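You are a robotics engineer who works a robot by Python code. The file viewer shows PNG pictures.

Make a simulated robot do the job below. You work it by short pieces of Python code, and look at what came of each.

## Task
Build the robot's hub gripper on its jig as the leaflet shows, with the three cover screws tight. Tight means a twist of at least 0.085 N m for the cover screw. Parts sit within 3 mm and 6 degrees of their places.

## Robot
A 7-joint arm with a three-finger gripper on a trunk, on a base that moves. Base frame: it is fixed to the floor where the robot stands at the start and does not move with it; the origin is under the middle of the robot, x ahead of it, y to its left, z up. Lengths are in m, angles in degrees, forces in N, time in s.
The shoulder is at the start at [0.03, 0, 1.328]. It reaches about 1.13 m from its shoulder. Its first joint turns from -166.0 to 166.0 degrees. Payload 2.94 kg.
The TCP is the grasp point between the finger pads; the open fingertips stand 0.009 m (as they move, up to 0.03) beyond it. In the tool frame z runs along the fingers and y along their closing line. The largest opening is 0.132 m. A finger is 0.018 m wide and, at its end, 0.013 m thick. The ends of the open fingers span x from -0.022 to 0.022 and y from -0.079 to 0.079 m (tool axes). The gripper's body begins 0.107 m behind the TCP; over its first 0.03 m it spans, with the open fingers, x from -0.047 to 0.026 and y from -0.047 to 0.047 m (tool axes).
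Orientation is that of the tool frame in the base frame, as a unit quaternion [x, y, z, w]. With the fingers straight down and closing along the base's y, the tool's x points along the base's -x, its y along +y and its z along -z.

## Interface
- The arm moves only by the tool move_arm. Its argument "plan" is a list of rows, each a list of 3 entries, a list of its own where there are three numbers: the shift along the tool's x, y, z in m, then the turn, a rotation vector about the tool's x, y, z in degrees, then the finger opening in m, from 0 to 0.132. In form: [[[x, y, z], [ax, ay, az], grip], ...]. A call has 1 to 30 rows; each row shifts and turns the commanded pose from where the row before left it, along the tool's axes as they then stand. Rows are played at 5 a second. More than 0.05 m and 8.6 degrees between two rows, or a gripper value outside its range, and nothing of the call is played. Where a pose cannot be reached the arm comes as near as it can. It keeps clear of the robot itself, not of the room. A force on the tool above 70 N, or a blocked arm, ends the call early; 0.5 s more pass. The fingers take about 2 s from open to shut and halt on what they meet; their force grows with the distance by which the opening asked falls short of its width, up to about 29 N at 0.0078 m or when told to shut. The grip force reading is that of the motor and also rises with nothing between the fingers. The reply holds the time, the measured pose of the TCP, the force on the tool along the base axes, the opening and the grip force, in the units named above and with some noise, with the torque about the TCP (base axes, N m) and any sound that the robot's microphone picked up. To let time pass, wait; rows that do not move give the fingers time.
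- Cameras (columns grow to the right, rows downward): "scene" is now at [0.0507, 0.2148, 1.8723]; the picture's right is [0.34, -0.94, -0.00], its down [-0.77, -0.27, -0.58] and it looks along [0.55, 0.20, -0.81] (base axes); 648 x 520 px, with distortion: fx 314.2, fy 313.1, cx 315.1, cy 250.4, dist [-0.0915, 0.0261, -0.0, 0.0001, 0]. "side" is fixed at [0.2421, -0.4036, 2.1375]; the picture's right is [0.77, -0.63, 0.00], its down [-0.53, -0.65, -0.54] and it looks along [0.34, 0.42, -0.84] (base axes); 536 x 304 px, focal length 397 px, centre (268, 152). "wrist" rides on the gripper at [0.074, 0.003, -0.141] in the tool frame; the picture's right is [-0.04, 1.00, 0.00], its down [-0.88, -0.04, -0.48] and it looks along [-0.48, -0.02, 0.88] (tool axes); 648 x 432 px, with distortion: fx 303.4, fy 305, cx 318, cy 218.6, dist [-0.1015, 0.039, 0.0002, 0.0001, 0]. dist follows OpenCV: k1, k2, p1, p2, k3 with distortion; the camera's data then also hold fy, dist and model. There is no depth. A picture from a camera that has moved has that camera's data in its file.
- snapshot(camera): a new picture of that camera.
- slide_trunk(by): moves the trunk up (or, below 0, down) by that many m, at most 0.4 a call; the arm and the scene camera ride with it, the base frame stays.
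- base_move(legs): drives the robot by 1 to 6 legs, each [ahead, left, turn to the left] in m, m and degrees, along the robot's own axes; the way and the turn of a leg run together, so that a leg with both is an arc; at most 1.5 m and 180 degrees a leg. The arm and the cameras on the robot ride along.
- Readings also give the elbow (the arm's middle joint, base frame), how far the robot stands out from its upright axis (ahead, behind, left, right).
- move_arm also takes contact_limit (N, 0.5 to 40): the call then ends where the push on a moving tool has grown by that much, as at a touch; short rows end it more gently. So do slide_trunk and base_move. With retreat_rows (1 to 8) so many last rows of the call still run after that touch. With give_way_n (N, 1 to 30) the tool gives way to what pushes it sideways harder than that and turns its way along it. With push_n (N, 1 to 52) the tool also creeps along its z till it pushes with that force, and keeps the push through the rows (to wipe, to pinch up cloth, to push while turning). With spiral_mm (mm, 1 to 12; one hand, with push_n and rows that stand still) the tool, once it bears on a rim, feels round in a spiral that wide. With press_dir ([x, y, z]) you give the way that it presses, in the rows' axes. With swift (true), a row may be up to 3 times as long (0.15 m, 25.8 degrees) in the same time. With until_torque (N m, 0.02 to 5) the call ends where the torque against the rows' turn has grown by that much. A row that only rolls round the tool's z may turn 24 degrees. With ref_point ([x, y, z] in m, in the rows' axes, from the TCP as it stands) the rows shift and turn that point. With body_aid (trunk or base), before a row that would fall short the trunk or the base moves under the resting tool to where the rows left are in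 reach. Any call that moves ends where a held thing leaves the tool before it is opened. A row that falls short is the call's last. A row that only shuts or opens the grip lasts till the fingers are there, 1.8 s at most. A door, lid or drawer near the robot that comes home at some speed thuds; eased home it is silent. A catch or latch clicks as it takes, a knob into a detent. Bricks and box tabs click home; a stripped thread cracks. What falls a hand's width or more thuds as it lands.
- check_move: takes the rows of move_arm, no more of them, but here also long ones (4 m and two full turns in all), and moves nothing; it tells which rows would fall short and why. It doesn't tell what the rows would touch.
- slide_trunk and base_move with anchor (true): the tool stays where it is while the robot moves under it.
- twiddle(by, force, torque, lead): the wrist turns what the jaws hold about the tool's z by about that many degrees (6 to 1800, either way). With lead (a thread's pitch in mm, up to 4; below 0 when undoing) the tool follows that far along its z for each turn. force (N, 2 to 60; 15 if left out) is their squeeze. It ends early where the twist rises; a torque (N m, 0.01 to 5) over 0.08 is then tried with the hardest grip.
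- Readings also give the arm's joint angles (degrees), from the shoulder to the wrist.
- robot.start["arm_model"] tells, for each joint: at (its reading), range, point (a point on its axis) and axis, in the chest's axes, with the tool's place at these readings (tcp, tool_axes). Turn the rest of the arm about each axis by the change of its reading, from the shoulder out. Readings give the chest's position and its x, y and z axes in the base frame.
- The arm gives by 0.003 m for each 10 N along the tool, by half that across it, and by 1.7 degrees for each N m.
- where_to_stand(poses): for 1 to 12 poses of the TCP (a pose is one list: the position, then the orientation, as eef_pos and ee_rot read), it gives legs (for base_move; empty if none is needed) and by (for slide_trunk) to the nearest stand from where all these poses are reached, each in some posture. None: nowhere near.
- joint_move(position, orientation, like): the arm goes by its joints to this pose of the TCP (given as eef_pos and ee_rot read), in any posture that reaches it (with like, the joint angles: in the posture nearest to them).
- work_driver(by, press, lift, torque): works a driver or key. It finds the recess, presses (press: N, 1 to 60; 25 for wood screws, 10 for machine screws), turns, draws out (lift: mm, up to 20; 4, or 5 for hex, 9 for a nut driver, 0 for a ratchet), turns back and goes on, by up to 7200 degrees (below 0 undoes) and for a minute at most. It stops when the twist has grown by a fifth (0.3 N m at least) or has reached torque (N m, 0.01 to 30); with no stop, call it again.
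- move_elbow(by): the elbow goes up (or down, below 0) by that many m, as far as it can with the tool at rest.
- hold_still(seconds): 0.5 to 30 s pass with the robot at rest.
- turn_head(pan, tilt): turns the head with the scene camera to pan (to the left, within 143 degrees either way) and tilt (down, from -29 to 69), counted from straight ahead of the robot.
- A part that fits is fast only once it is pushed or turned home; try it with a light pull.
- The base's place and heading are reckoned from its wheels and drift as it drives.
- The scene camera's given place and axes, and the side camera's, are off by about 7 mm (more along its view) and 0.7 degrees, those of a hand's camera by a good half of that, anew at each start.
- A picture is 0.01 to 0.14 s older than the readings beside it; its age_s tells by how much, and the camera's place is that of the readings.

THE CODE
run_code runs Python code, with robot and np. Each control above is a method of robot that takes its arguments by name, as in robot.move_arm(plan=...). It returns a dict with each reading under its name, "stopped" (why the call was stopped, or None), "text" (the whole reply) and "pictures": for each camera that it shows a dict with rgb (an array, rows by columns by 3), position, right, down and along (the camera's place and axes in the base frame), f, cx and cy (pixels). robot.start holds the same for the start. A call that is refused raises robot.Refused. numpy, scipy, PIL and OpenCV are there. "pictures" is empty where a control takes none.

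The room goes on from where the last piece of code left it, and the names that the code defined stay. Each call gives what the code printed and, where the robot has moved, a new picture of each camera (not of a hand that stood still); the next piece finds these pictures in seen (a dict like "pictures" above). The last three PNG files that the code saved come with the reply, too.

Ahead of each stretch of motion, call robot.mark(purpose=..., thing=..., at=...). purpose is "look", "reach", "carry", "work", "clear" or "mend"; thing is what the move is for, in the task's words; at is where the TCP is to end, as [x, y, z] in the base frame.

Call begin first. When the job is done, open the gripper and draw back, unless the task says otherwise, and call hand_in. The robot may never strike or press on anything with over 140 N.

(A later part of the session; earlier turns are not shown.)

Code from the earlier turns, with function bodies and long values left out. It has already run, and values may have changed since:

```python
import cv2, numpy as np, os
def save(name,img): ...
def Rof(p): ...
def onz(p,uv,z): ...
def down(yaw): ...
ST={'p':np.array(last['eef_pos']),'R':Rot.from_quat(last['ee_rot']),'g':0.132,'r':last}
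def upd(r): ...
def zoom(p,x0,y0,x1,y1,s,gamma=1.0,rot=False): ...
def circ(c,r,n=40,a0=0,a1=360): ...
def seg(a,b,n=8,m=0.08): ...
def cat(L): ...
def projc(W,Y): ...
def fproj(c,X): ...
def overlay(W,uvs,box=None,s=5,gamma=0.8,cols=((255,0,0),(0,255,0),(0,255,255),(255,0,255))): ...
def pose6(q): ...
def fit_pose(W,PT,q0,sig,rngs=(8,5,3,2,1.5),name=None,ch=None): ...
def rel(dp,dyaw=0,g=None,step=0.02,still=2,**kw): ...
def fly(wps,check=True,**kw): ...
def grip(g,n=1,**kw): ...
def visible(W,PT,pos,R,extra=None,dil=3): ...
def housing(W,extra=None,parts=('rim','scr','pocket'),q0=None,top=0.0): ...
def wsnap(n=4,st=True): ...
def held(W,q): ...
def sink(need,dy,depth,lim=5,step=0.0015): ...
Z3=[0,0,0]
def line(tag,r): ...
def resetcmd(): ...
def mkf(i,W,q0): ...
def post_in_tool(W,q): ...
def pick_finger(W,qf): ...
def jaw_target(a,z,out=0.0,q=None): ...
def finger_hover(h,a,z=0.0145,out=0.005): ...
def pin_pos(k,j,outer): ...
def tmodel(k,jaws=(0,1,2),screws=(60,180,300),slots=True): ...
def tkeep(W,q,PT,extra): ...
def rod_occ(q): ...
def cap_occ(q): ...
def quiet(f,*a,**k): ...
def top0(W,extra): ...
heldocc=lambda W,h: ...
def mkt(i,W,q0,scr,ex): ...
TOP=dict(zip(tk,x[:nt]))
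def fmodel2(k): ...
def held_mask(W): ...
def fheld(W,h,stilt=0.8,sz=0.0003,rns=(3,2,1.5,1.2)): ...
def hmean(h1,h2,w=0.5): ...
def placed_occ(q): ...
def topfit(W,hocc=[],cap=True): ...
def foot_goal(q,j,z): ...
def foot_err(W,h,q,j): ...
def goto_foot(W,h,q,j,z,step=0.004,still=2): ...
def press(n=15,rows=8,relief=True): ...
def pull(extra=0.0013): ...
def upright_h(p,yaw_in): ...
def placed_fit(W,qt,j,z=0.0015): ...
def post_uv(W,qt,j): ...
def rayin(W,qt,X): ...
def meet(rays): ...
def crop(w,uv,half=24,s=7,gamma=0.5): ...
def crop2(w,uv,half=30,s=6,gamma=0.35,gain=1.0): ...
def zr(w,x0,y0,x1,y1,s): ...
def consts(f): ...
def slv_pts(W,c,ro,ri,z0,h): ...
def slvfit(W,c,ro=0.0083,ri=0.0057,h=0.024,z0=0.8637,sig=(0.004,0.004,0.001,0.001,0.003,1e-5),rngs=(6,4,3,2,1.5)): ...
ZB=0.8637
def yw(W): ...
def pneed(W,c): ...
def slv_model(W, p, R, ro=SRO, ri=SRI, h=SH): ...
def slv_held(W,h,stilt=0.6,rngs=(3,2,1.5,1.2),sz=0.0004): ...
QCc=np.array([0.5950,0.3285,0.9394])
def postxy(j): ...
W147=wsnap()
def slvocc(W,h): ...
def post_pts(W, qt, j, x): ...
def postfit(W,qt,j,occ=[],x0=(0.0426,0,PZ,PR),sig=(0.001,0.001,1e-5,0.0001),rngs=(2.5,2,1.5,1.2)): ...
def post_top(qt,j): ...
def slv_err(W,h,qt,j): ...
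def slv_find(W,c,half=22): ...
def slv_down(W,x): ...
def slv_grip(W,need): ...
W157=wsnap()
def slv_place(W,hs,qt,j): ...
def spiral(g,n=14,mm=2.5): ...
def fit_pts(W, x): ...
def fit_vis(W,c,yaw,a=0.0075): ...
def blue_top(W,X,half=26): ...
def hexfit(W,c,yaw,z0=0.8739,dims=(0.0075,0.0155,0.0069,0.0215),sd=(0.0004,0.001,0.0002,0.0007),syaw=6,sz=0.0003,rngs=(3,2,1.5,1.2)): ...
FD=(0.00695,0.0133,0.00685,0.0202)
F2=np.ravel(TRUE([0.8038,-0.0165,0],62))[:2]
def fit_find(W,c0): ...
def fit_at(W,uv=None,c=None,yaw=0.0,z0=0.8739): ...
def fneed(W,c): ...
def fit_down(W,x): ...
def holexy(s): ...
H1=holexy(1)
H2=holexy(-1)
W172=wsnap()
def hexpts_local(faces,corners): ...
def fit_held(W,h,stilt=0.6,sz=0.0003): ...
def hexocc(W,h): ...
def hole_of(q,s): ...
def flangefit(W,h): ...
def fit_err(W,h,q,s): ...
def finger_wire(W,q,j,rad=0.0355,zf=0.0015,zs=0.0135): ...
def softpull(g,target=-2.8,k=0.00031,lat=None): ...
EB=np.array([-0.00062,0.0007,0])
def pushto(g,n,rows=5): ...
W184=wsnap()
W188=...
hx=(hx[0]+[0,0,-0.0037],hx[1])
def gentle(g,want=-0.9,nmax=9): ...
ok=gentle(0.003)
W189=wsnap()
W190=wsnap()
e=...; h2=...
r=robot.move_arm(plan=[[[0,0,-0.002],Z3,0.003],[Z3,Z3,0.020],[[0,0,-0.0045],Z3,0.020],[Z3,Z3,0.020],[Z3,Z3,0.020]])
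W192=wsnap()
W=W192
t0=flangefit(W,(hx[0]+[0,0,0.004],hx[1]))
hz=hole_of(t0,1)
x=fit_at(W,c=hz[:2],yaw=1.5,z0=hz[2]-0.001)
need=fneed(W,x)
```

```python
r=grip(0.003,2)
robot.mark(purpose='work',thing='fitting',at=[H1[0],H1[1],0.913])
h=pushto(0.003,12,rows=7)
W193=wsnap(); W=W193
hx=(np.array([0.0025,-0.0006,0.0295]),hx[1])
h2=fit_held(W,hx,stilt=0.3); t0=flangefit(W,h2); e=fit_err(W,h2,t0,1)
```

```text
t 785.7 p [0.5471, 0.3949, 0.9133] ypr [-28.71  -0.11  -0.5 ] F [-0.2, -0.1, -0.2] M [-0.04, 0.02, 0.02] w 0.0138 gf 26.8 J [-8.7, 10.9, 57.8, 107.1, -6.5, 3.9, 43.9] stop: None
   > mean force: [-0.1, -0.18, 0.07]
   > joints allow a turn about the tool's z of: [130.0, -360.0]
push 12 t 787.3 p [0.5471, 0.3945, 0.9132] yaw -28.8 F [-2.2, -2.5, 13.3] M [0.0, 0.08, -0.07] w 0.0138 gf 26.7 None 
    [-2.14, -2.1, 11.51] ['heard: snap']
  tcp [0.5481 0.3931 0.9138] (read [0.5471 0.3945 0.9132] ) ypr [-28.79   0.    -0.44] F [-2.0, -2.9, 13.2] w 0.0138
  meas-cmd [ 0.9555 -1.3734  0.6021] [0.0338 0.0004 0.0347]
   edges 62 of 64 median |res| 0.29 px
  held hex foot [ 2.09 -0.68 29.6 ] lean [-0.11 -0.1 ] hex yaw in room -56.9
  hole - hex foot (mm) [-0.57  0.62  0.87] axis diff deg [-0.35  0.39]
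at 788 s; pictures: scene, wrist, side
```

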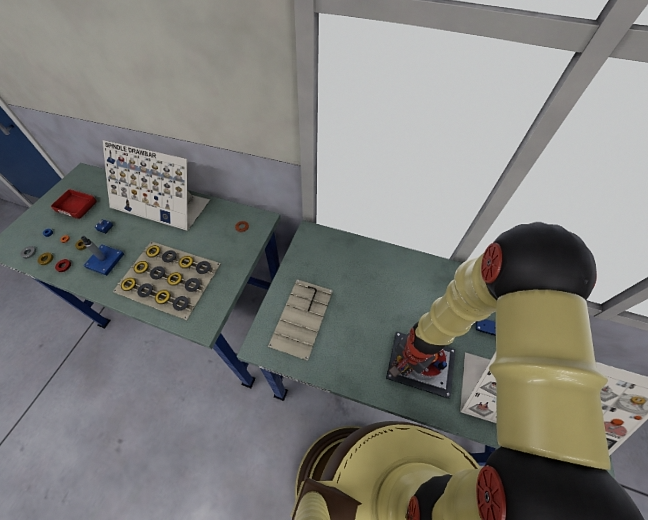

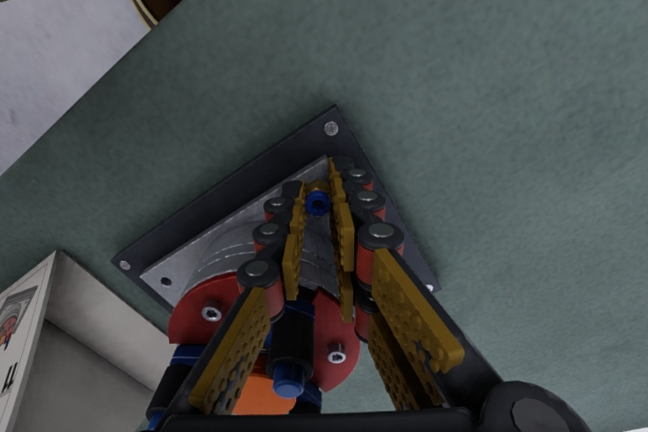

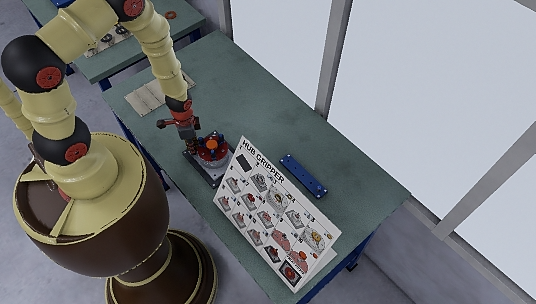

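```python
p=np.array(ST['p'])
robot.mark(purpose='clear',thing='fitting',at=[H1[0]-0.002,H1[1]+0.003,1.04])
d=ST['R'].inv().apply([-0.0002,-0.0003,0]); d[2]=-0.0018
r=robot.move_arm(plan=[[list(d),Z3,0.003],[Z3,Z3,0.003],[Z3,Z3,0.022]]); upd(r); line('open',r); resetcmd()
print([l for l in r['text'].splitlines() if 'heard' in l])
W194=wsnap(); W=W194; ST['g']=0.022
t0=flangefit(W,(hx[0]+[0,0,-0.002],hx[1])); hz=hole_of(t0,1); print(hz)
x=fit_at(W,c=hz[:2],yaw=1.5,z0=hz[2]-0.001); print('need',fneed(W,x)*1000)
```

```text
open t 788.9 p [0.5474, 0.3925, 0.9107] yaw -28.8 F [-0.4, -0.1, 0.9] M [0.01, -0.03, 0.02] w 0.0218 gf 0.1 None 
[]
  tcp [0.5474 0.392  0.9119] (read [0.5474 0.3925 0.9108] ) ypr [-28.76  -0.27  -0.46] F [0.5, 0.3, 1.1] w 0.0218
  meas-cmd [-0.0498 -0.5061  1.2314] [-0.1577  0.0023  0.0614]
[0.5449 0.3936 0.8858]
   edges 84 of 86 median |res| 0.17 px
  fitting xy [0.5456 0.3932] yaw 2.6 z0 0.8847 dims [ 6.86 13.3   6.95 19.91]
need [0.4747 0.6319 0.    ]
at 789 s; pictures: scene, wrist, side, a.png
```

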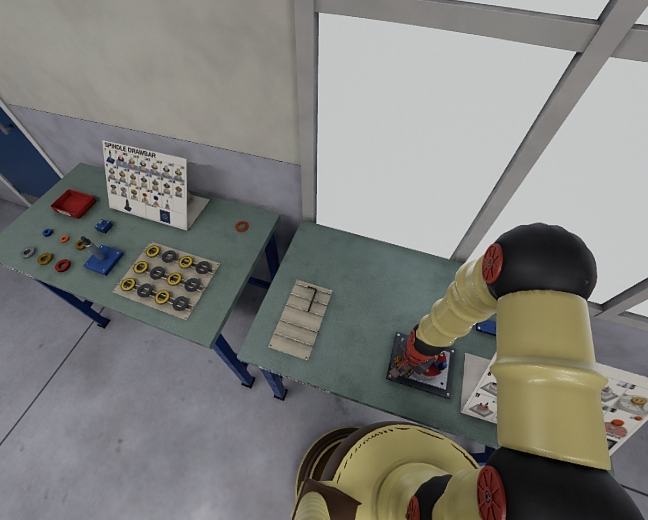

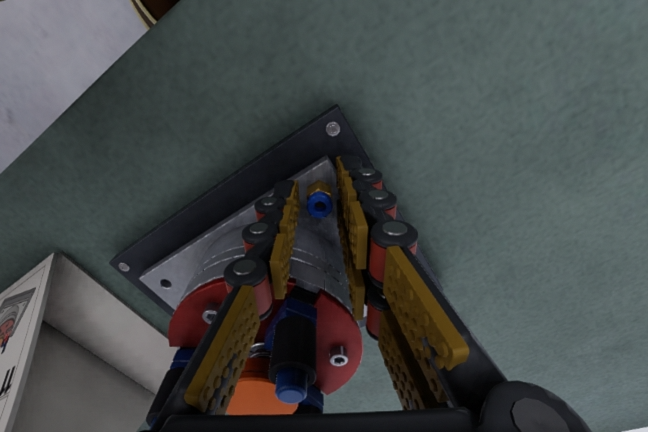

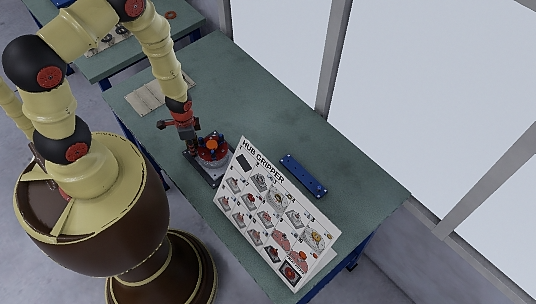

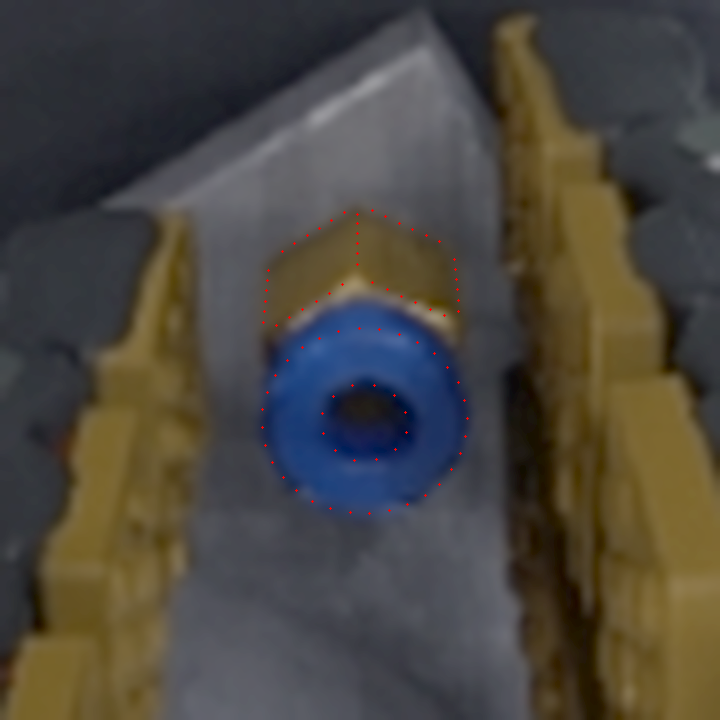

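```python
def ray(W,uv):
    a=np.ravel(onz(W,np.array(uv,float),0.5)); d=a-np.array(W['position']); return d/np.linalg.norm(d)
print('corner',onz(W157,np.array([120.,22]),ZB),onz(W172,np.array([87.,233]),ZB), 'rear',onz(W157,np.array([216.,204]),ZB))
def plane(W,a,b):
    n=np.cross(ray(W,a),ray(W,b)); n/=np.linalg.norm(n); return n,n@np.array(W['position'])
save('a.png',zoom(W157,0,0,240,340,3,0.8)); save('b.png',zoom(W147,360,100,648,432,3,0.8))
```

```text
Traceback (most recent call last):
  File "code264", line 2, in ray
    a=np.ravel(onz(W,np.array(uv,float),0.5)); d=a-np.array(W['position']); return d/np.linalg.norm(d)
               ~~~^^^^^^^^^^^^^^^^^^^^^^^^^^
  File "code3", line 18, in onz
    d=ray(p,uv); t=(z-p['position'][2])/d[...,2]
  File "code264", line 2, in ray
    a=np.ravel(onz(W,np.array(uv,float),0.5)); d=a-np.array(W['position']); return d/np.linalg.norm(d)
               ~~~^^^^^^^^^^^^^^^^^^^^^^^^^^
  File "code3", line 18, in onz
    d=ray(p,uv); t=(z-p['position'][2])/d[...,2]
RecursionError: maximum recursion depth exceeded
at 789 s; pictures: none, as the robot has not moved
```

```python
def ray(p,uv):
    uv=np.array(uv,float); sh=uv.shape[:-1]; U=uv.reshape(-1,2)
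    f=p['f']; fy=p.get('fy',f)
    xy=np.c_[(U[:,0]-p['cx'])/f,(U[:,1]-p['cy'])/fy]
    if 'dist' in p:
        for _ in range(30):
            xy=xy+(U-projc(p,np.c_[xy,np.ones(len(xy))]))/[f,fy]
    d=np.c_[xy,np.ones(len(xy))]@Rof(p).T
    d/=np.linalg.norm(d,axis=1,keepdims=True)
    return d.reshape(sh+(3,))
Xt=np.array([0.56,0.25,0.87]); print(onz(W157,np.ravel(fproj(W157,Xt)),0.87))
print('corner',onz(W157,np.array([120.,22]),ZB),onz(W172,np.array([87.,233]),ZB), 'rear',onz(W157,np.array([216.,204]),ZB))
save('a.png',zoom(W157,0,0,240,340,3,0.8)); save('b.png',zoom(W147,360,100,648,432,3,0.8))
```

```text
[0.56 0.25 0.87]
corner [0.4855 0.1848 0.8637] [0.4891 0.1832 0.8637] rear [0.6821 0.1925 0.8637]
at 789 s; pictures: a.png, b.png
```

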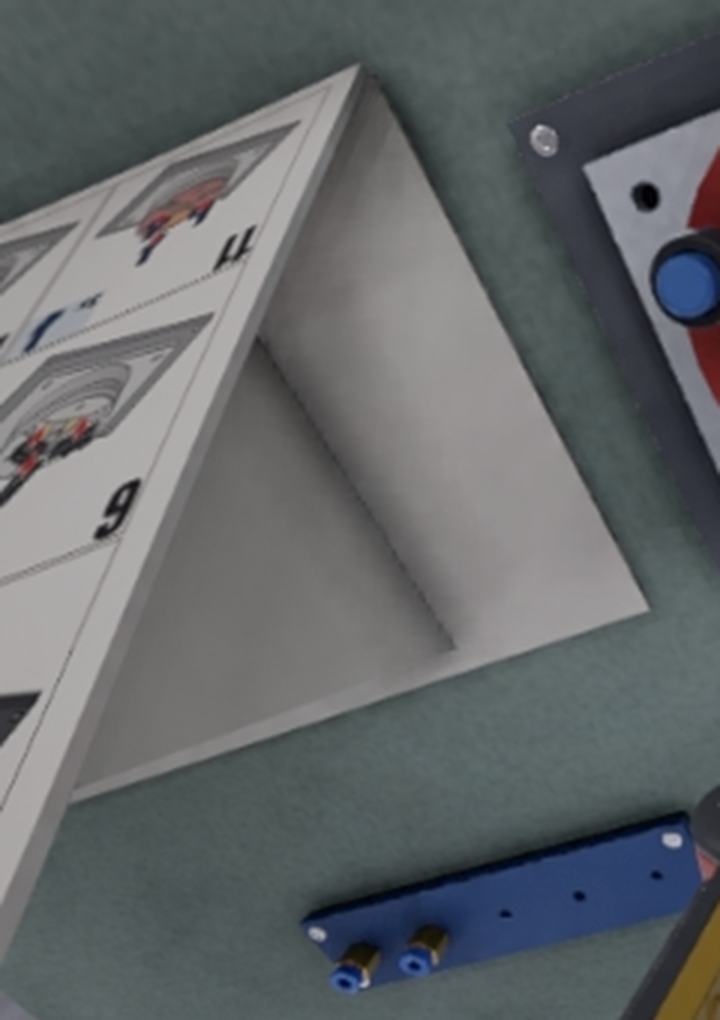

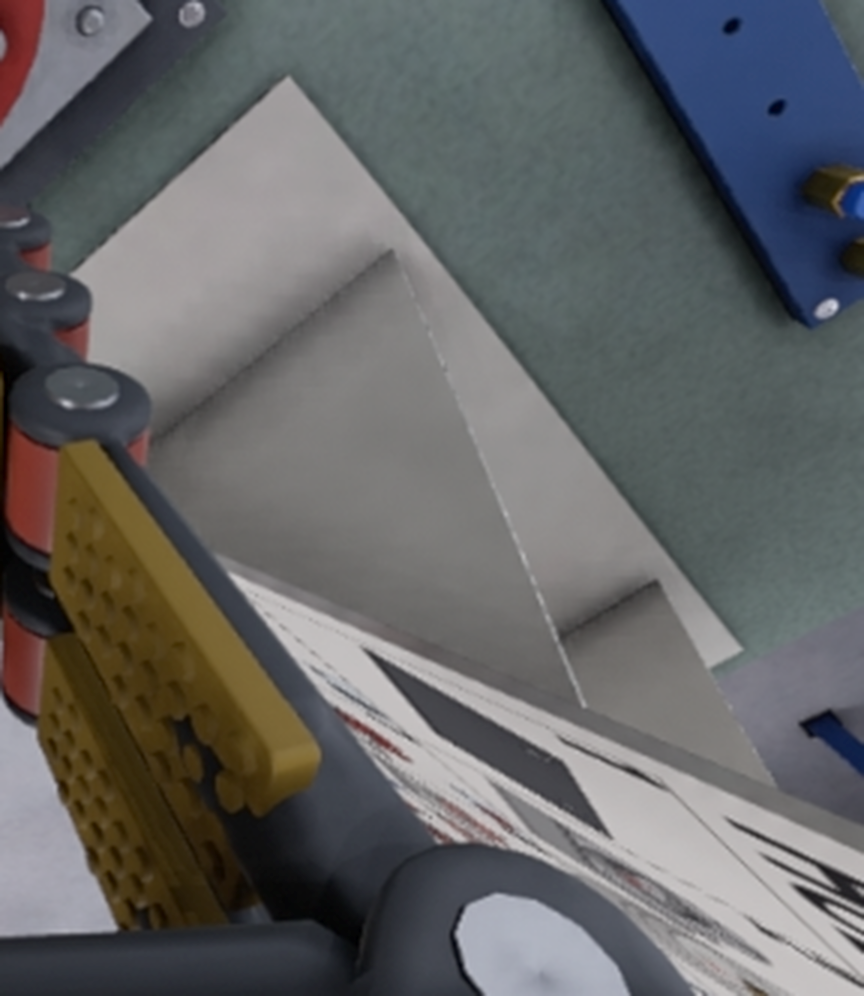

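```python
def plane(W,a,b):
    n=np.cross(ray(W,a),ray(W,b)); n/=np.linalg.norm(n); return n,n@np.array(W['position'])
n1,d1=plane(W157,(120,21.7),(0,305)); n2,d2=plane(W147,(436,291),(647,383))
E=[]
for z in (0.8637,0.95,1.0,1.03,1.06,1.09,1.125):
    E.append(np.linalg.solve(np.array([n1,n2,[0,0,1]]),[d1,d2,z])); 
    Rt=down(-148.6); print(np.round(E[-1],3),'in tool (seated)',np.round(Rt.inv().apply(E[-1]-np.r_[H2,0.9135])*1000),'radius',round(np.linalg.norm(E[-1][:2]-H2)*1000))
print(H2)
```

```text
[0.49  0.178 0.864] in tool (seated) [-95.  39.  50.] radius 102
[0.54 0.18 0.95] in tool (seated) [-51.  63. -36.] radius 81
[0.569 0.181 1.   ] in tool (seated) [-25.  78. -87.] radius 82
[0.587 0.182 1.03 ] in tool (seated) [ -10.   86. -117.] radius 87
[0.604 0.183 1.06 ] in tool (seated) [   5.   95. -147.] radius 95
[0.622 0.183 1.09 ] in tool (seated) [  20.  103. -177.] radius 105
[0.642 0.184 1.125] in tool (seated) [  38.  113. -212.] radius 120
[0.5503 0.2608]
at 789 s; pictures: none, as the robot has not moved
```

```python
p=np.array(ST['p']); o=(H1-QCc[:2])/0.081*0.003
r=rel([0.0003,0.0006,0.024],0,g=0.022,step=0.006,still=0)
print([l for l in r['text'].splitlines() if 'heard' in l])
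p=np.array(ST['p'])
F2=F2+[0.0005,-0.001]
robot.mark(purpose='reach',thing='fitting',at=[F2[0],F2[1],0.905])
r=fly([(np.r_[H1+o,0.98],ST['R'],0.022),(np.r_[H1+o,1.04],ST['R'],0.022),(np.array([0.68,0.38,1.045]),down(-48),0.026),(np.array([0.79,0.26,1.035]),down(-68),0.026),(np.r_[F2,0.985],down(-89),0.026),(np.r_[F2,0.934],down(-89),0.026)],rad=0.02)
print([l for l in r['text'].splitlines() if 'heard' in l])
W195=wsnap(); W=W195
def fit_search(W,c,span=0.004,st=0.002):
    best=None
    g=cv2.GaussianBlur(W['rgb'].astype(np.float32),(0,0),0.6); gm=np.sqrt((cv2.Sobel(g,cv2.CV_32F,1,0)**2+cv2.Sobel(g,cv2.CV_32F,0,1)**2).sum(2))
    for dx in np.arange(-span,span+1e-6,st):
        for dy in np.arange(-span,span+1e-6,st):
            xx=quiet(hexfit,W,c[:2]+[dx,dy],0.0,dims=FD,sd=(0.0001,0.0003,0.0001,0.0003),syaw=3,sz=0.0008,rngs=(2.5,2,1.5))
            uu=hexfit.uv; s=np.mean(np.sqrt(gm[np.round(uu[:,1]).astype(int),np.round(uu[:,0]).astype(int)]))
            if best is None or s>best[0]: best=(s,xx)
    return fit_at(W,c=best[1][:2])
x=fit_search(W,F2+W['tR'].apply([0.0024,-0.0004,0])[:2]); print(fneed(W,x))
```

```text
t 790.8 p [0.5478, 0.3953, 0.9354] ypr [-28.71  -0.39  -0.34] F [-0.7, -0.5, -1.0] M [-0.01, -0.02, 0.03] w 0.0218 gf 0.0 J [-8.8, 8.6, 55.6, 110.0, -4.3, 5.4, 41.9] stop: None
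   > joints allow a turn about the tool's z of: [130.0, -360.0]
[]
22 rows
t 796.0 p [0.8068, -0.0177, 0.933] ypr [-88.87   0.08   0.08] F [-0.3, -0.6, 0.2] M [-0.01, 0.02, -0.01] w 0.0262 gf 0.1 J [31.3, 47.3, 29.8, 62.4, 0.1, 40.4, 57.5] stop: None
   > mean force: [0.11, -0.03, -0.1]
   > joints allow a turn about the tool's z of: [110.0, -230.0]
[]
  tcp [ 0.8072 -0.0192  0.9322] (read [ 0.8069 -0.0179  0.9331] ) ypr [-88.81   0.16   0.09] F [0.3, 0.2, -0.5] w 0.0262
  meas-cmd [ 3.0679 -1.2482 -0.4059] [0.064  0.0514 0.3055]
   edges 86 of 86 median |res| 0.21 px
  fitting xy [ 0.8047 -0.0141] yaw 1.6 z0 0.8737 dims [ 6.9  13.13  6.92 20.  ]
[-0.0019  0.0027  0.    ]
at 797 s; pictures: scene, wrist, side, a.png
```

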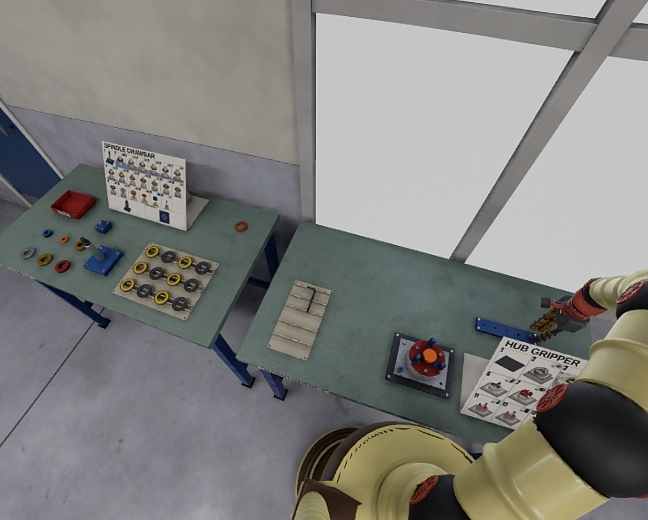

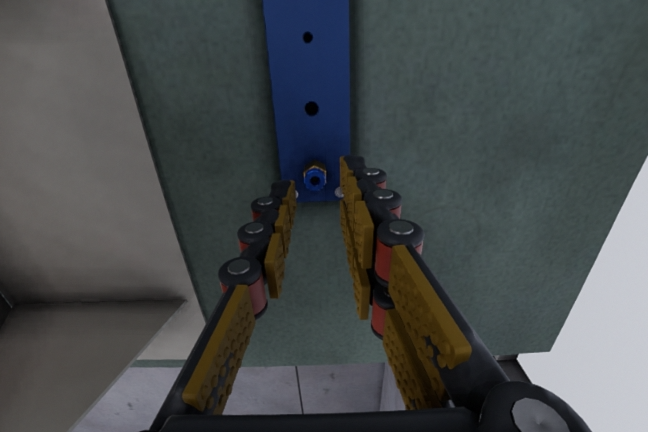

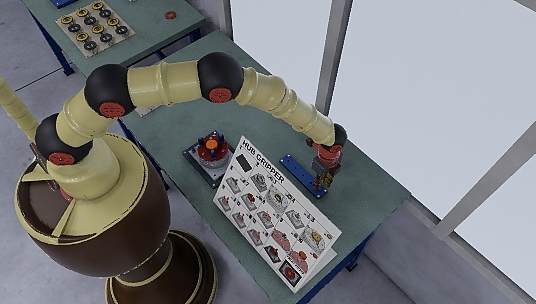

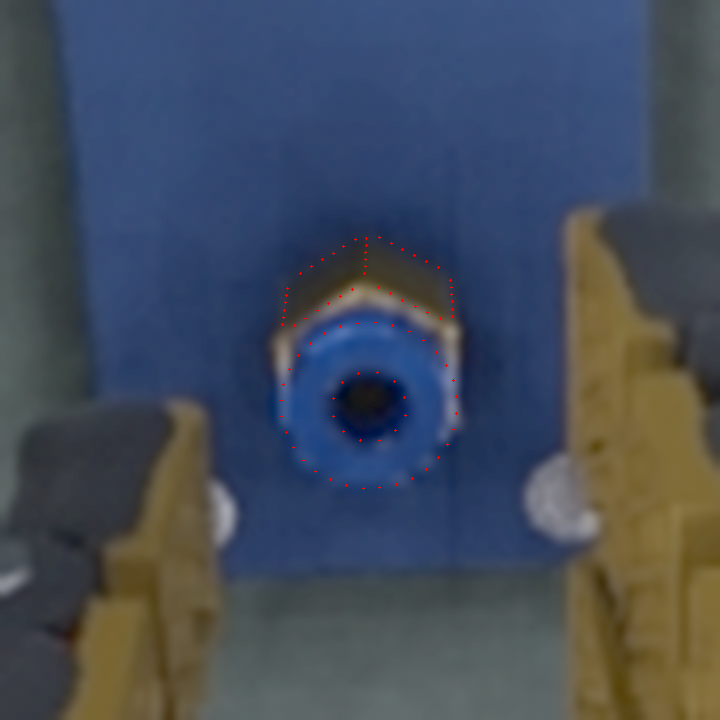

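```python
zf=0.8739+0.0055+0.0251
W196,x,need=fit_down(W,x); W=W196
if np.linalg.norm(need)>0.0009 or abs(W['tp'][2]-zf)>0.0015:
    r=rel(need*0.8+[0,0,-(W['tp'][2]-zf)*0.7],0,g=0.021,still=2)
    W197=wsnap(); W=W197
    x=fit_at(W,c=x[:2]); need=fneed(W,x); print('need',need*1000,'z',W['tp'][2]-zf)
if np.linalg.norm(need)<0.0015:
    r=grip(0.003,2)
    W198=wsnap(); W=W198
    x=fit_at(W,c=x[:2]); print('in tool',W['tR'].inv().apply(np.r_[x[:2],x[3]]-W['tp'])*1000)
```

```text
5 rows
t 797.7 p [0.8035, -0.0137, 0.9054] ypr [-88.87   0.08   0.08] F [-0.4, -0.2, 0.1] M [0.0, -0.01, 0.0] w 0.0262 gf 0.2 J [31.1, 49.4, 30.4, 61.6, 0.1, 38.4, 57.7] stop: None
   > mean force: [-0.04, 0.15, -0.18]
   > joints allow a turn about the tool's z of: [110.0, -230.0]
  tcp [ 0.8036 -0.0151  0.9038] (read [ 0.8037 -0.0139  0.9052] ) ypr [-88.86   0.21   0.07] F [0.0, 0.1, 0.4] w 0.0262
  meas-cmd [ 1.3733  0.212  -1.0813] [0.0441 0.1022 0.2532]
   edges 85 of 86 median |res| 0.21 px
  fitting xy [ 0.804 -0.014] yaw 1.4 z0 0.8738 dims [ 6.96 13.25  6.89 19.92]
need [ 1.0123 -1.402   0.    ] z -0.000680130554622127
t 799.5 p [0.8041, -0.0142, 0.9056] ypr [-88.87   0.33   0.32] F [0.1, 0.0, -0.5] M [-0.01, 0.03, 0.01] w 0.0208 gf 0.0 J [31.1, 49.6, 30.2, 61.4, 0.2, 38.8, 57.6] stop: None
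   > mean force: [-0.42, -0.17, 0.08]
   > joints allow a turn about the tool's z of: [110.0, -230.0]
  tcp [ 0.8066 -0.0146  0.9061] (read [ 0.8041 -0.0141  0.9057] ) ypr [-88.87   0.18   0.28] F [1.0, 0.0, -0.9] w 0.0208
  meas-cmd [3.538  1.7421 0.6724] [0.25   0.0652 0.2374]
   edges 75 of 78 median |res| 0.22 px
  fitting xy [ 0.8062 -0.0135] yaw 2.8 z0 0.8740 dims [ 7.02 13.41  6.89 20.01]
need [ 0.1694 -1.3512  0.    ] z 0.001552015946713614
t 801.4 p [0.804, -0.0145, 0.9056] ypr [-88.87   0.25   0.4 ] F [-0.4, 0.3, 0.7] M [0.03, -0.02, -0.01] w 0.0138 gf 26.8 J [31.2, 49.7, 30.2, 61.3, 0.2, 38.9, 57.6] stop: None
   > mean force: [-0.21, -0.1, 0.16]
   > joints allow a turn about the tool's z of: [110.0, -230.0]
  tcp [ 0.8043 -0.0163  0.9058] (read [ 0.804  -0.0146  0.9056] ) ypr [-88.81   0.34   0.27] F [-0.2, -0.9, 0.1] w 0.0138
  meas-cmd [1.2294 0.132  0.3817] [0.247  0.2248 0.3009]
   edges 36 of 51 median |res| 0.24 px
  fitting xy [ 0.8058 -0.0132] yaw -1.1 z0 0.8739 dims [ 6.94 13.22  6.91 20.15]
in tool [ 2.8921  1.738  31.8342]
at 802 s; pictures: scene, wrist, side, a.png
```

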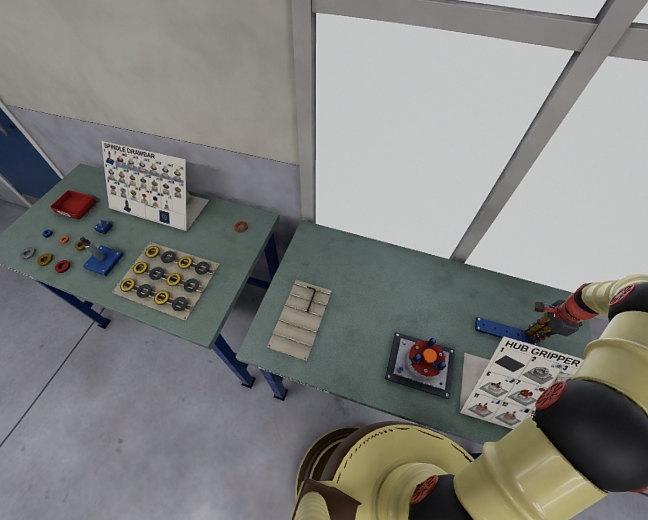

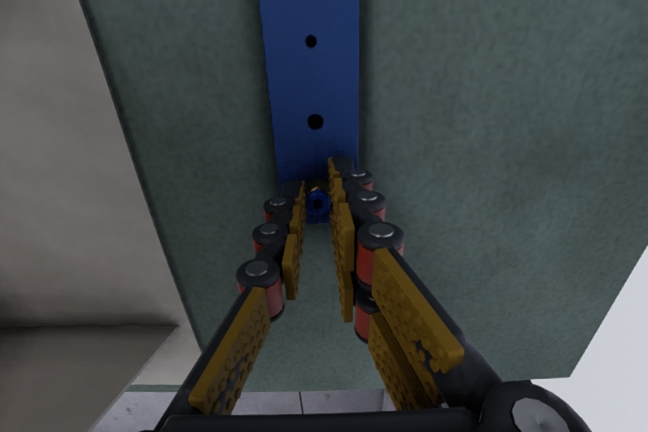

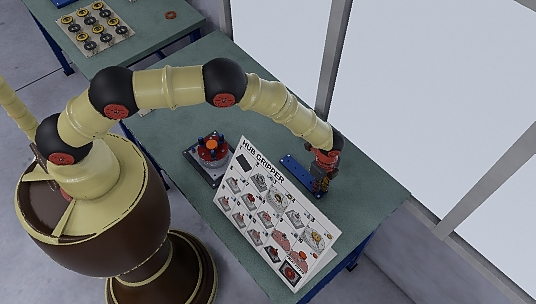

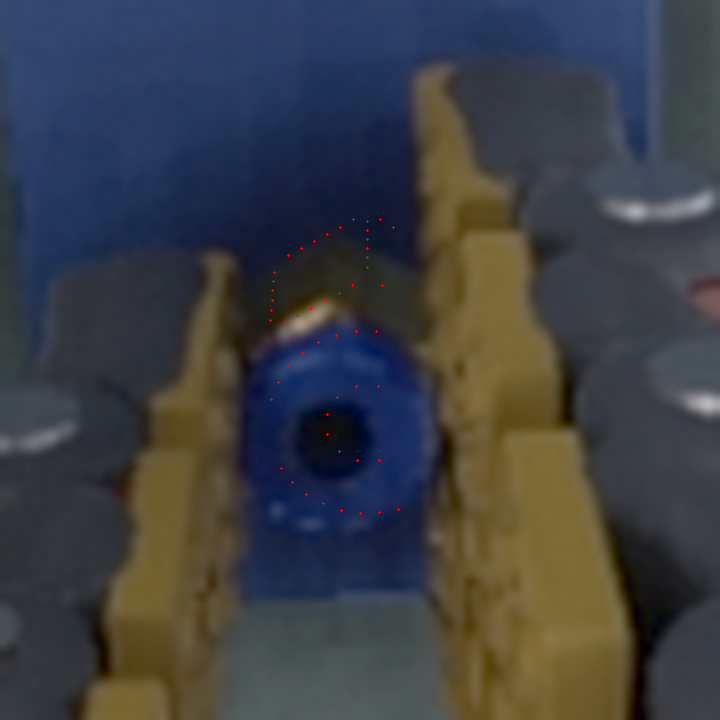

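```python
hx=fit_held(W,(np.array([0.0016,-0.0006,0.0315]),held(W,np.r_[0,0,0,0,0,1.2])[1]),stilt=0.3)
robot.mark(purpose='carry',thing='fitting',at=[H2[0],H2[1],0.915])
r=rel([0,0,0.014],0,step=0.005,still=0,contact_limit=12)
if r['stopped'] is None:
    p=np.array(ST['p']); o=(H2-QCc[:2])/0.081*0.003
    r=fly([(p+[0,0,0.05],ST['R'],0.003),(np.array([0.78,0.28,1.05]),down(-122),0.003),(np.array([0.63,0.285,1.055]),down(-145),0.003),(np.r_[H2+o,1.05],down(-148.6),0.003),(np.r_[H2+o,0.952],down(-148.6),0.003)],rad=0.018)
W199=wsnap(); W=W199
hx=fit_held(W,hx,stilt=0.3); t0=flangefit(W,hx); e=fit_err(W,hx,t0,-1)
uvs=[fit_held.uv,housing.uv]+[fproj(W,circ(hole_of(t0,s),0.0042,20)[0]) for s in (1,-1)]
save('a.png',overlay(W,uvs,box=(130,0,430,230),s=4,gamma=0.6))
save('b.png',overlay(W,uvs,box=(285,150,355,225),s=12,gamma=0.6))
```

```text
edges 62 of 63 median |res| 0.23 px
  held hex foot [ 1.64 -0.68 31.56] lean [-0.43  0.4 ] hex yaw in room 2.3
t 802.9 p [0.8047, -0.0147, 0.9193] ypr [-88.87   0.25   0.4 ] F [-0.2, -0.3, -0.5] M [0.01, 0.0, 0.01] w 0.0138 gf 26.3 J [31.2, 48.3, 30.1, 62.1, 0.2, 39.6, 57.5] stop: None
   > joints allow a turn about the tool's z of: [110.0, -230.0]
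21 rows
t 807.8 p [0.5482, 0.2584, 0.9496] ypr [-148.57   -0.01   -0.47] F [0.3, 0.6, -0.4] M [0.03, 0.0, -0.01] w 0.0138 gf 25.8 J [14.0, 7.4, 54.1, 110.4, -2.5, 7.9, 137.0] stop: None
   > mean force: [0.38, 0.01, -0.14]
   > joints allow a turn about the tool's z of: [30.0, -360.0]
  tcp [0.5488 0.2576 0.9502] (read [0.548  0.2585 0.9497] ) ypr [-148.51   -0.17   -0.44] F [0.3, 0.1, 0.0] w 0.0138
  meas-cmd [ 0.7197 -0.4426  0.5212] [-0.0703 -0.0306  0.3335]
   edges 63 of 63 median |res| 0.46 px
  held hex foot [ 1.14 -0.52 31.63] lean [-0.3   0.45] hex yaw in room -57.7
  hole - hex foot (mm) [  3.23   4.7  -33.89] axis diff deg [-0.16  1.36]
at 808 s; pictures: scene, wrist, side, a.png, b.png
```

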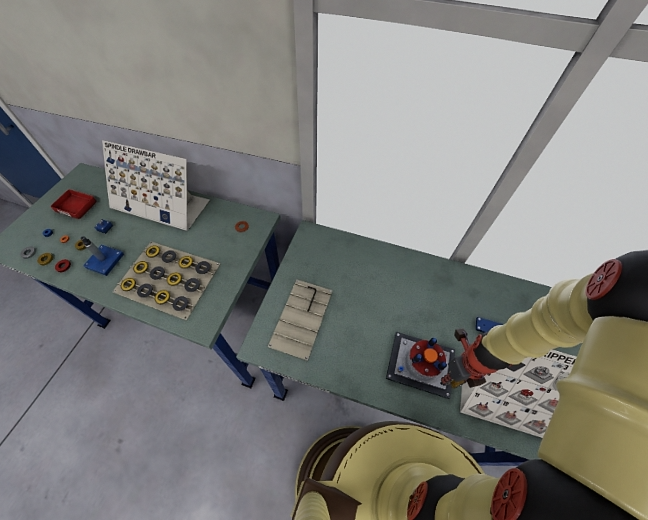

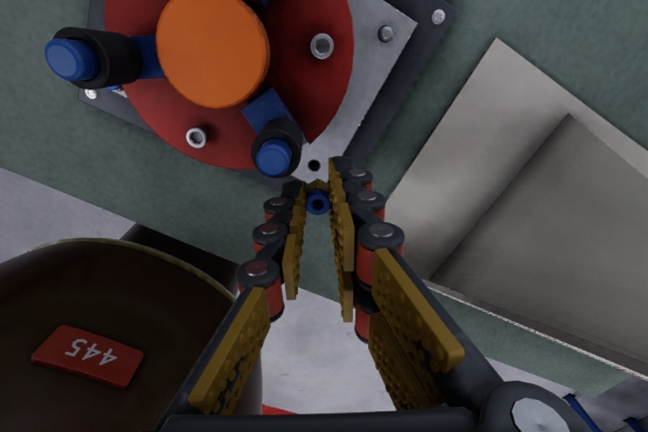

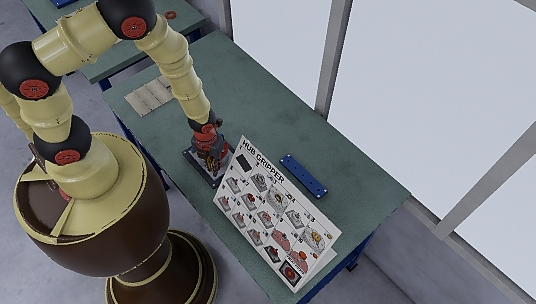

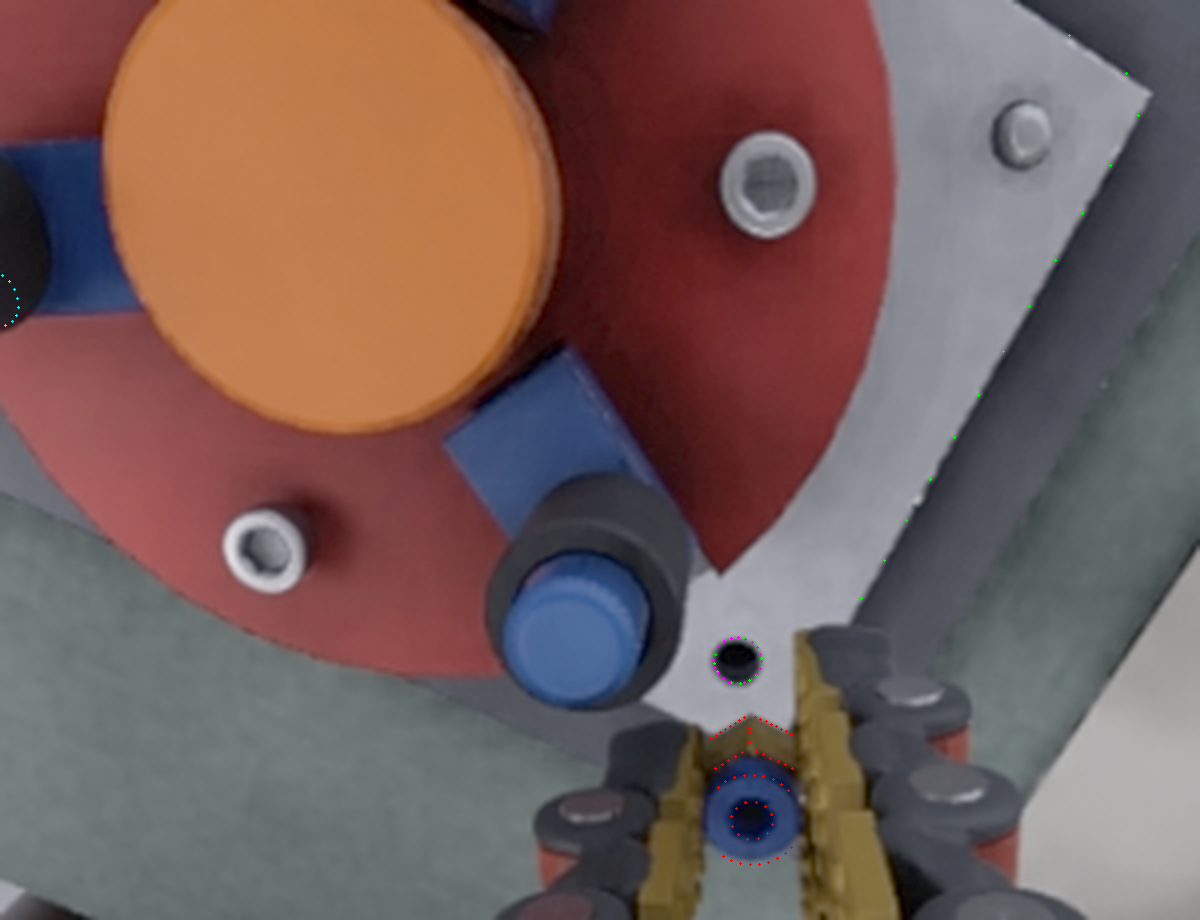

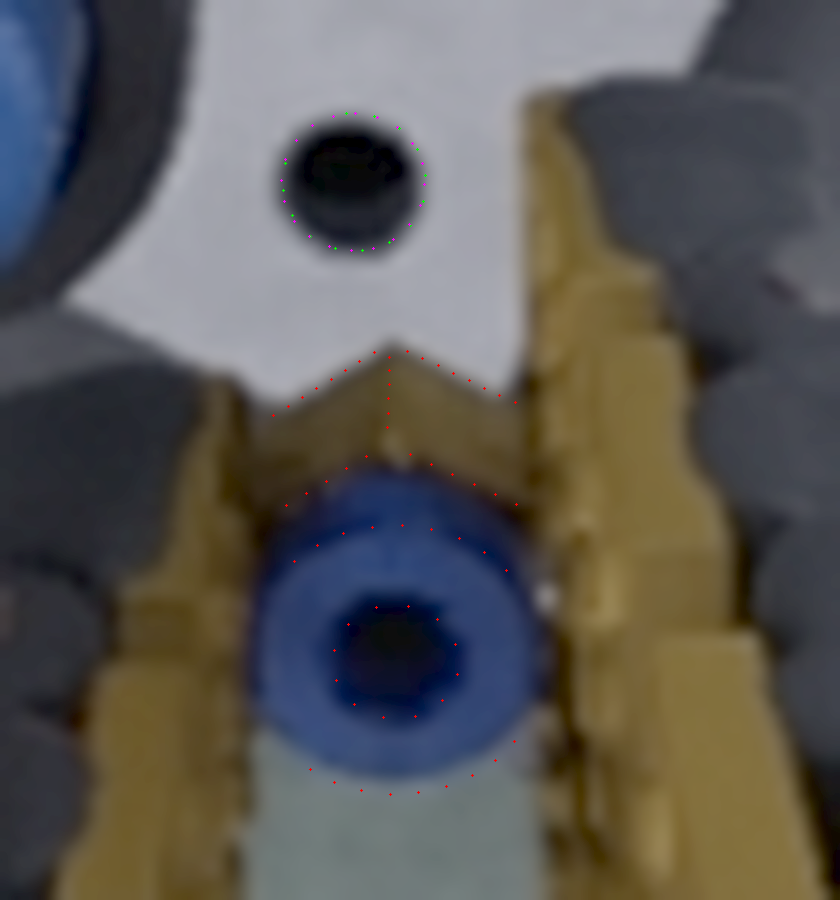

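```python
hx=(np.array([0.00165,-0.00062,0.0315]),hx[1])
EB2=W['tR'].apply([0.0006,0.00025,0]); EB2[2]=0
e=fit_err(W,hx,t0,-1)
r=rel(e-EB2+[0,0,0.011],0,step=0.006,still=2)
W200=wsnap(); W=W200
t0=flangefit(W,hx); e=fit_err(W,hx,t0,-1)
uvs=[housing.uv]+[fproj(W,circ(hole_of(t0,-1),0.0042,20)[0])]
save('a.png',overlay(W,uvs,box=(230,0,470,230),s=4,gamma=0.6))
need=e-EB2; need[2]=0
if np.linalg.norm(need)<0.0025:
    r=sink(need*0.8,0,-e[2]+0.003,lim=3,step=0.0012)
    print([l for l in r['text'].splitlines() if 'heard' in l])
    W201=wsnap(); W=W201
    t0=flangefit(W,hx); e=fit_err(W,hx,t0,-1)
h2=fit_held(W,hx,stilt=0.3)
save('b.png',overlay(W,[fit_held.uv,housing.uv,fproj(W,circ(hole_of(t0,-1),0.0042,20)[0])],box=(275,140,365,230),s=10,gamma=0.6))
```

```text
hole - hex foot (mm) [  2.86   4.35 -34.02] axis diff deg [-0.16  1.36]
t 809.6 p [0.5506, 0.2626, 0.9276] ypr [-148.57   -0.01   -0.47] F [0.1, -0.9, -0.2] M [0.02, 0.0, 0.02] w 0.0138 gf 26.4 J [13.3, 10.1, 55.9, 107.9, -3.7, 5.7, 138.9] stop: None
   > mean force: [-0.23, -0.08, -0.51]
   > joints allow a turn about the tool's z of: [30.0, -360.0]
  tcp [0.5493 0.2623 0.9265] (read [0.5505 0.2627 0.9276] ) ypr [-148.52   -0.01   -0.44] F [0.1, 0.4, 0.1] w 0.0138
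  meas-cmd [-0.9876  0.0077 -0.1921] [-0.0679  0.1229  0.3257]
  hole - hex foot (mm) [  1.58  -0.71 -13.16] axis diff deg [0.   1.39]
t 812.2 p [0.5512, 0.2625, 0.9217] ypr [-148.57   -0.01   -0.47] F [0.1, -0.1, -0.8] M [0.01, 0.0, 0.03] w 0.0138 gf 26.4 J [13.2, 10.8, 56.2, 107.3, -3.8, 5.3, 139.0] stop: stopped in row 8: the force on the tool changed by as much as was asked; the commanded pose now lies on the row's line, as far along as the tool got
   > joints allow a turn about the tool's z of: [30.0, -360.0]
   > stopped in row 8: the force on the tool changed by as much as was asked; the commanded pose now lies on the row's line, as far along as the tool got
[]
  tcp [0.5511 0.2605 0.9217] (read [0.5513 0.2625 0.9217] ) ypr [-148.49   -0.1    -0.4 ] F [-0.3, -0.3, 0.0] w 0.0138
  meas-cmd [ 0.0709 -1.0947 -0.0486] [-0.0279  0.0331  0.3592]
  hole - hex foot (mm) [ 0.67 -0.96 -7.24] axis diff deg [-0.09  1.35]
   edges 63 of 64 median |res| 0.41 px
  held hex foot [ 1.11 -0.44 31.49] lean [-0.03  0.47] hex yaw in room -58.8
at 813 s; pictures: scene, wrist, side, a.png, b.png
```

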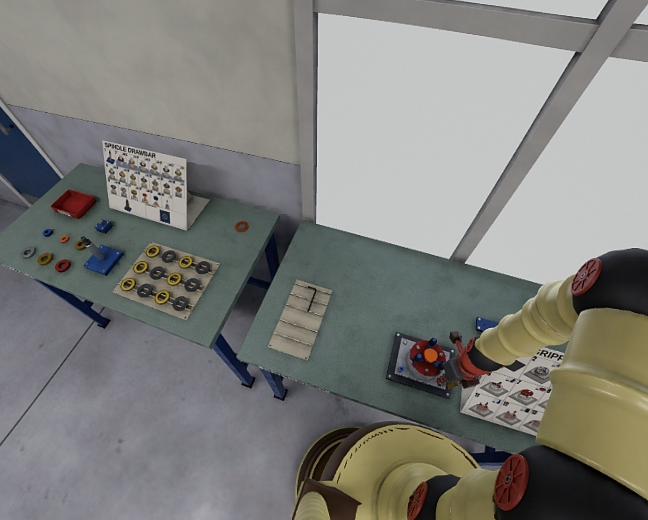

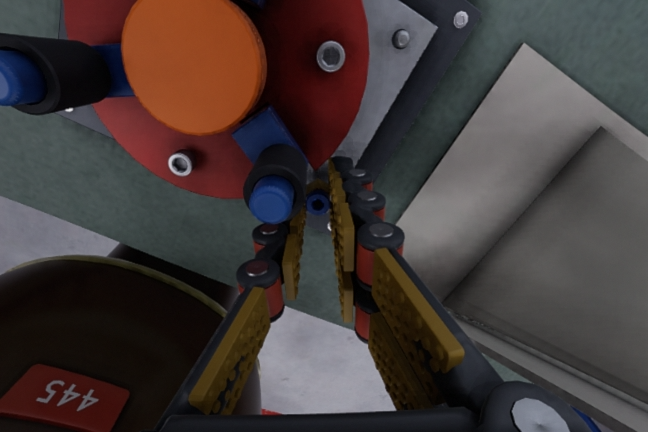

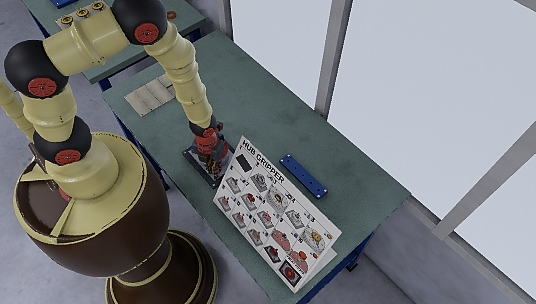

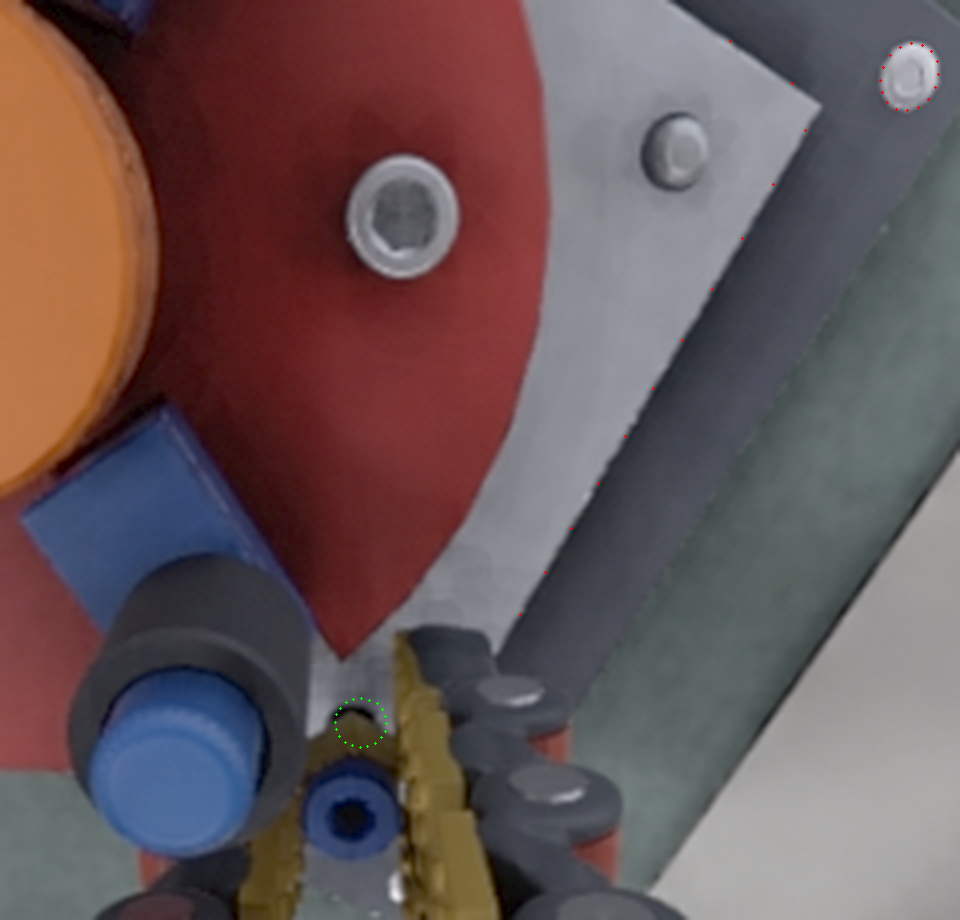

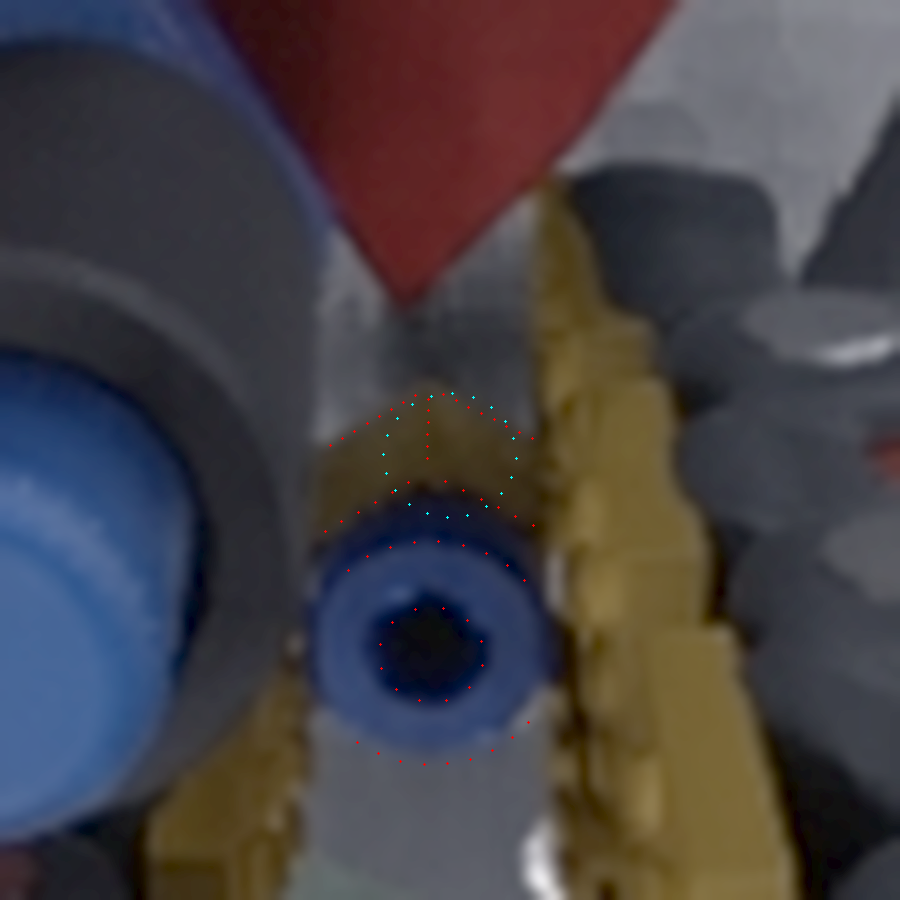

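```python
print(TOP); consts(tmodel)
def jointfit(W,q0,h):
    p,R=pose6(q0); L=[]
    for j in range(3): L.append(circ((0,0,0),0.055,26,120*j+14,120*j+106))
    rim=visible(W,cat(L),p,R,placed_occ(q0)+hexocc(W,h),3)
    sc=cat([circ(np.r_[0.0412*np.cos(np.radians(60+120*j)),0.0412*np.sin(np.radians(60+120*j)),SZ_],SR_,24) for j in range(3)])
    sc=visible(W,sc,p,R,placed_occ(q0),2)
    zf_=-0.0551
    fl=cat([seg((-0.03,-0.0804,zf_),(0.0607,-0.0804,zf_),30,0.04),seg((0.0607,-0.0804,zf_),(0.0607,-0.05,zf_),10,0.08)])
    fl=visible(W,fl,p,R,hexocc(W,h),3)
    q=fit_pose(W,cat([rim,sc,fl]),q0,(0.002,0.002,0.002,0.05,0.05,0.2),rngs=(4,3,2,1.5))
    jointfit.uv=fit_pose.uv; print('  joint',q); return q
```

```text
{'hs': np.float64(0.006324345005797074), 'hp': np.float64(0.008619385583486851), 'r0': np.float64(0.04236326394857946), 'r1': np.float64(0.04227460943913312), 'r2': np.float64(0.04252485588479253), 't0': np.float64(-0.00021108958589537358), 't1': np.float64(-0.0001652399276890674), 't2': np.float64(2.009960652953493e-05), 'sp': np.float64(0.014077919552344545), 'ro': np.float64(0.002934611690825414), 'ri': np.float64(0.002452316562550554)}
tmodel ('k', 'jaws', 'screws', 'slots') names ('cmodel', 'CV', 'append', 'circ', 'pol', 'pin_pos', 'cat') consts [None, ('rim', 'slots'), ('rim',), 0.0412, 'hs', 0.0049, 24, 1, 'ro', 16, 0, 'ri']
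at 813 s; pictures: none, as the robot has not moved
```

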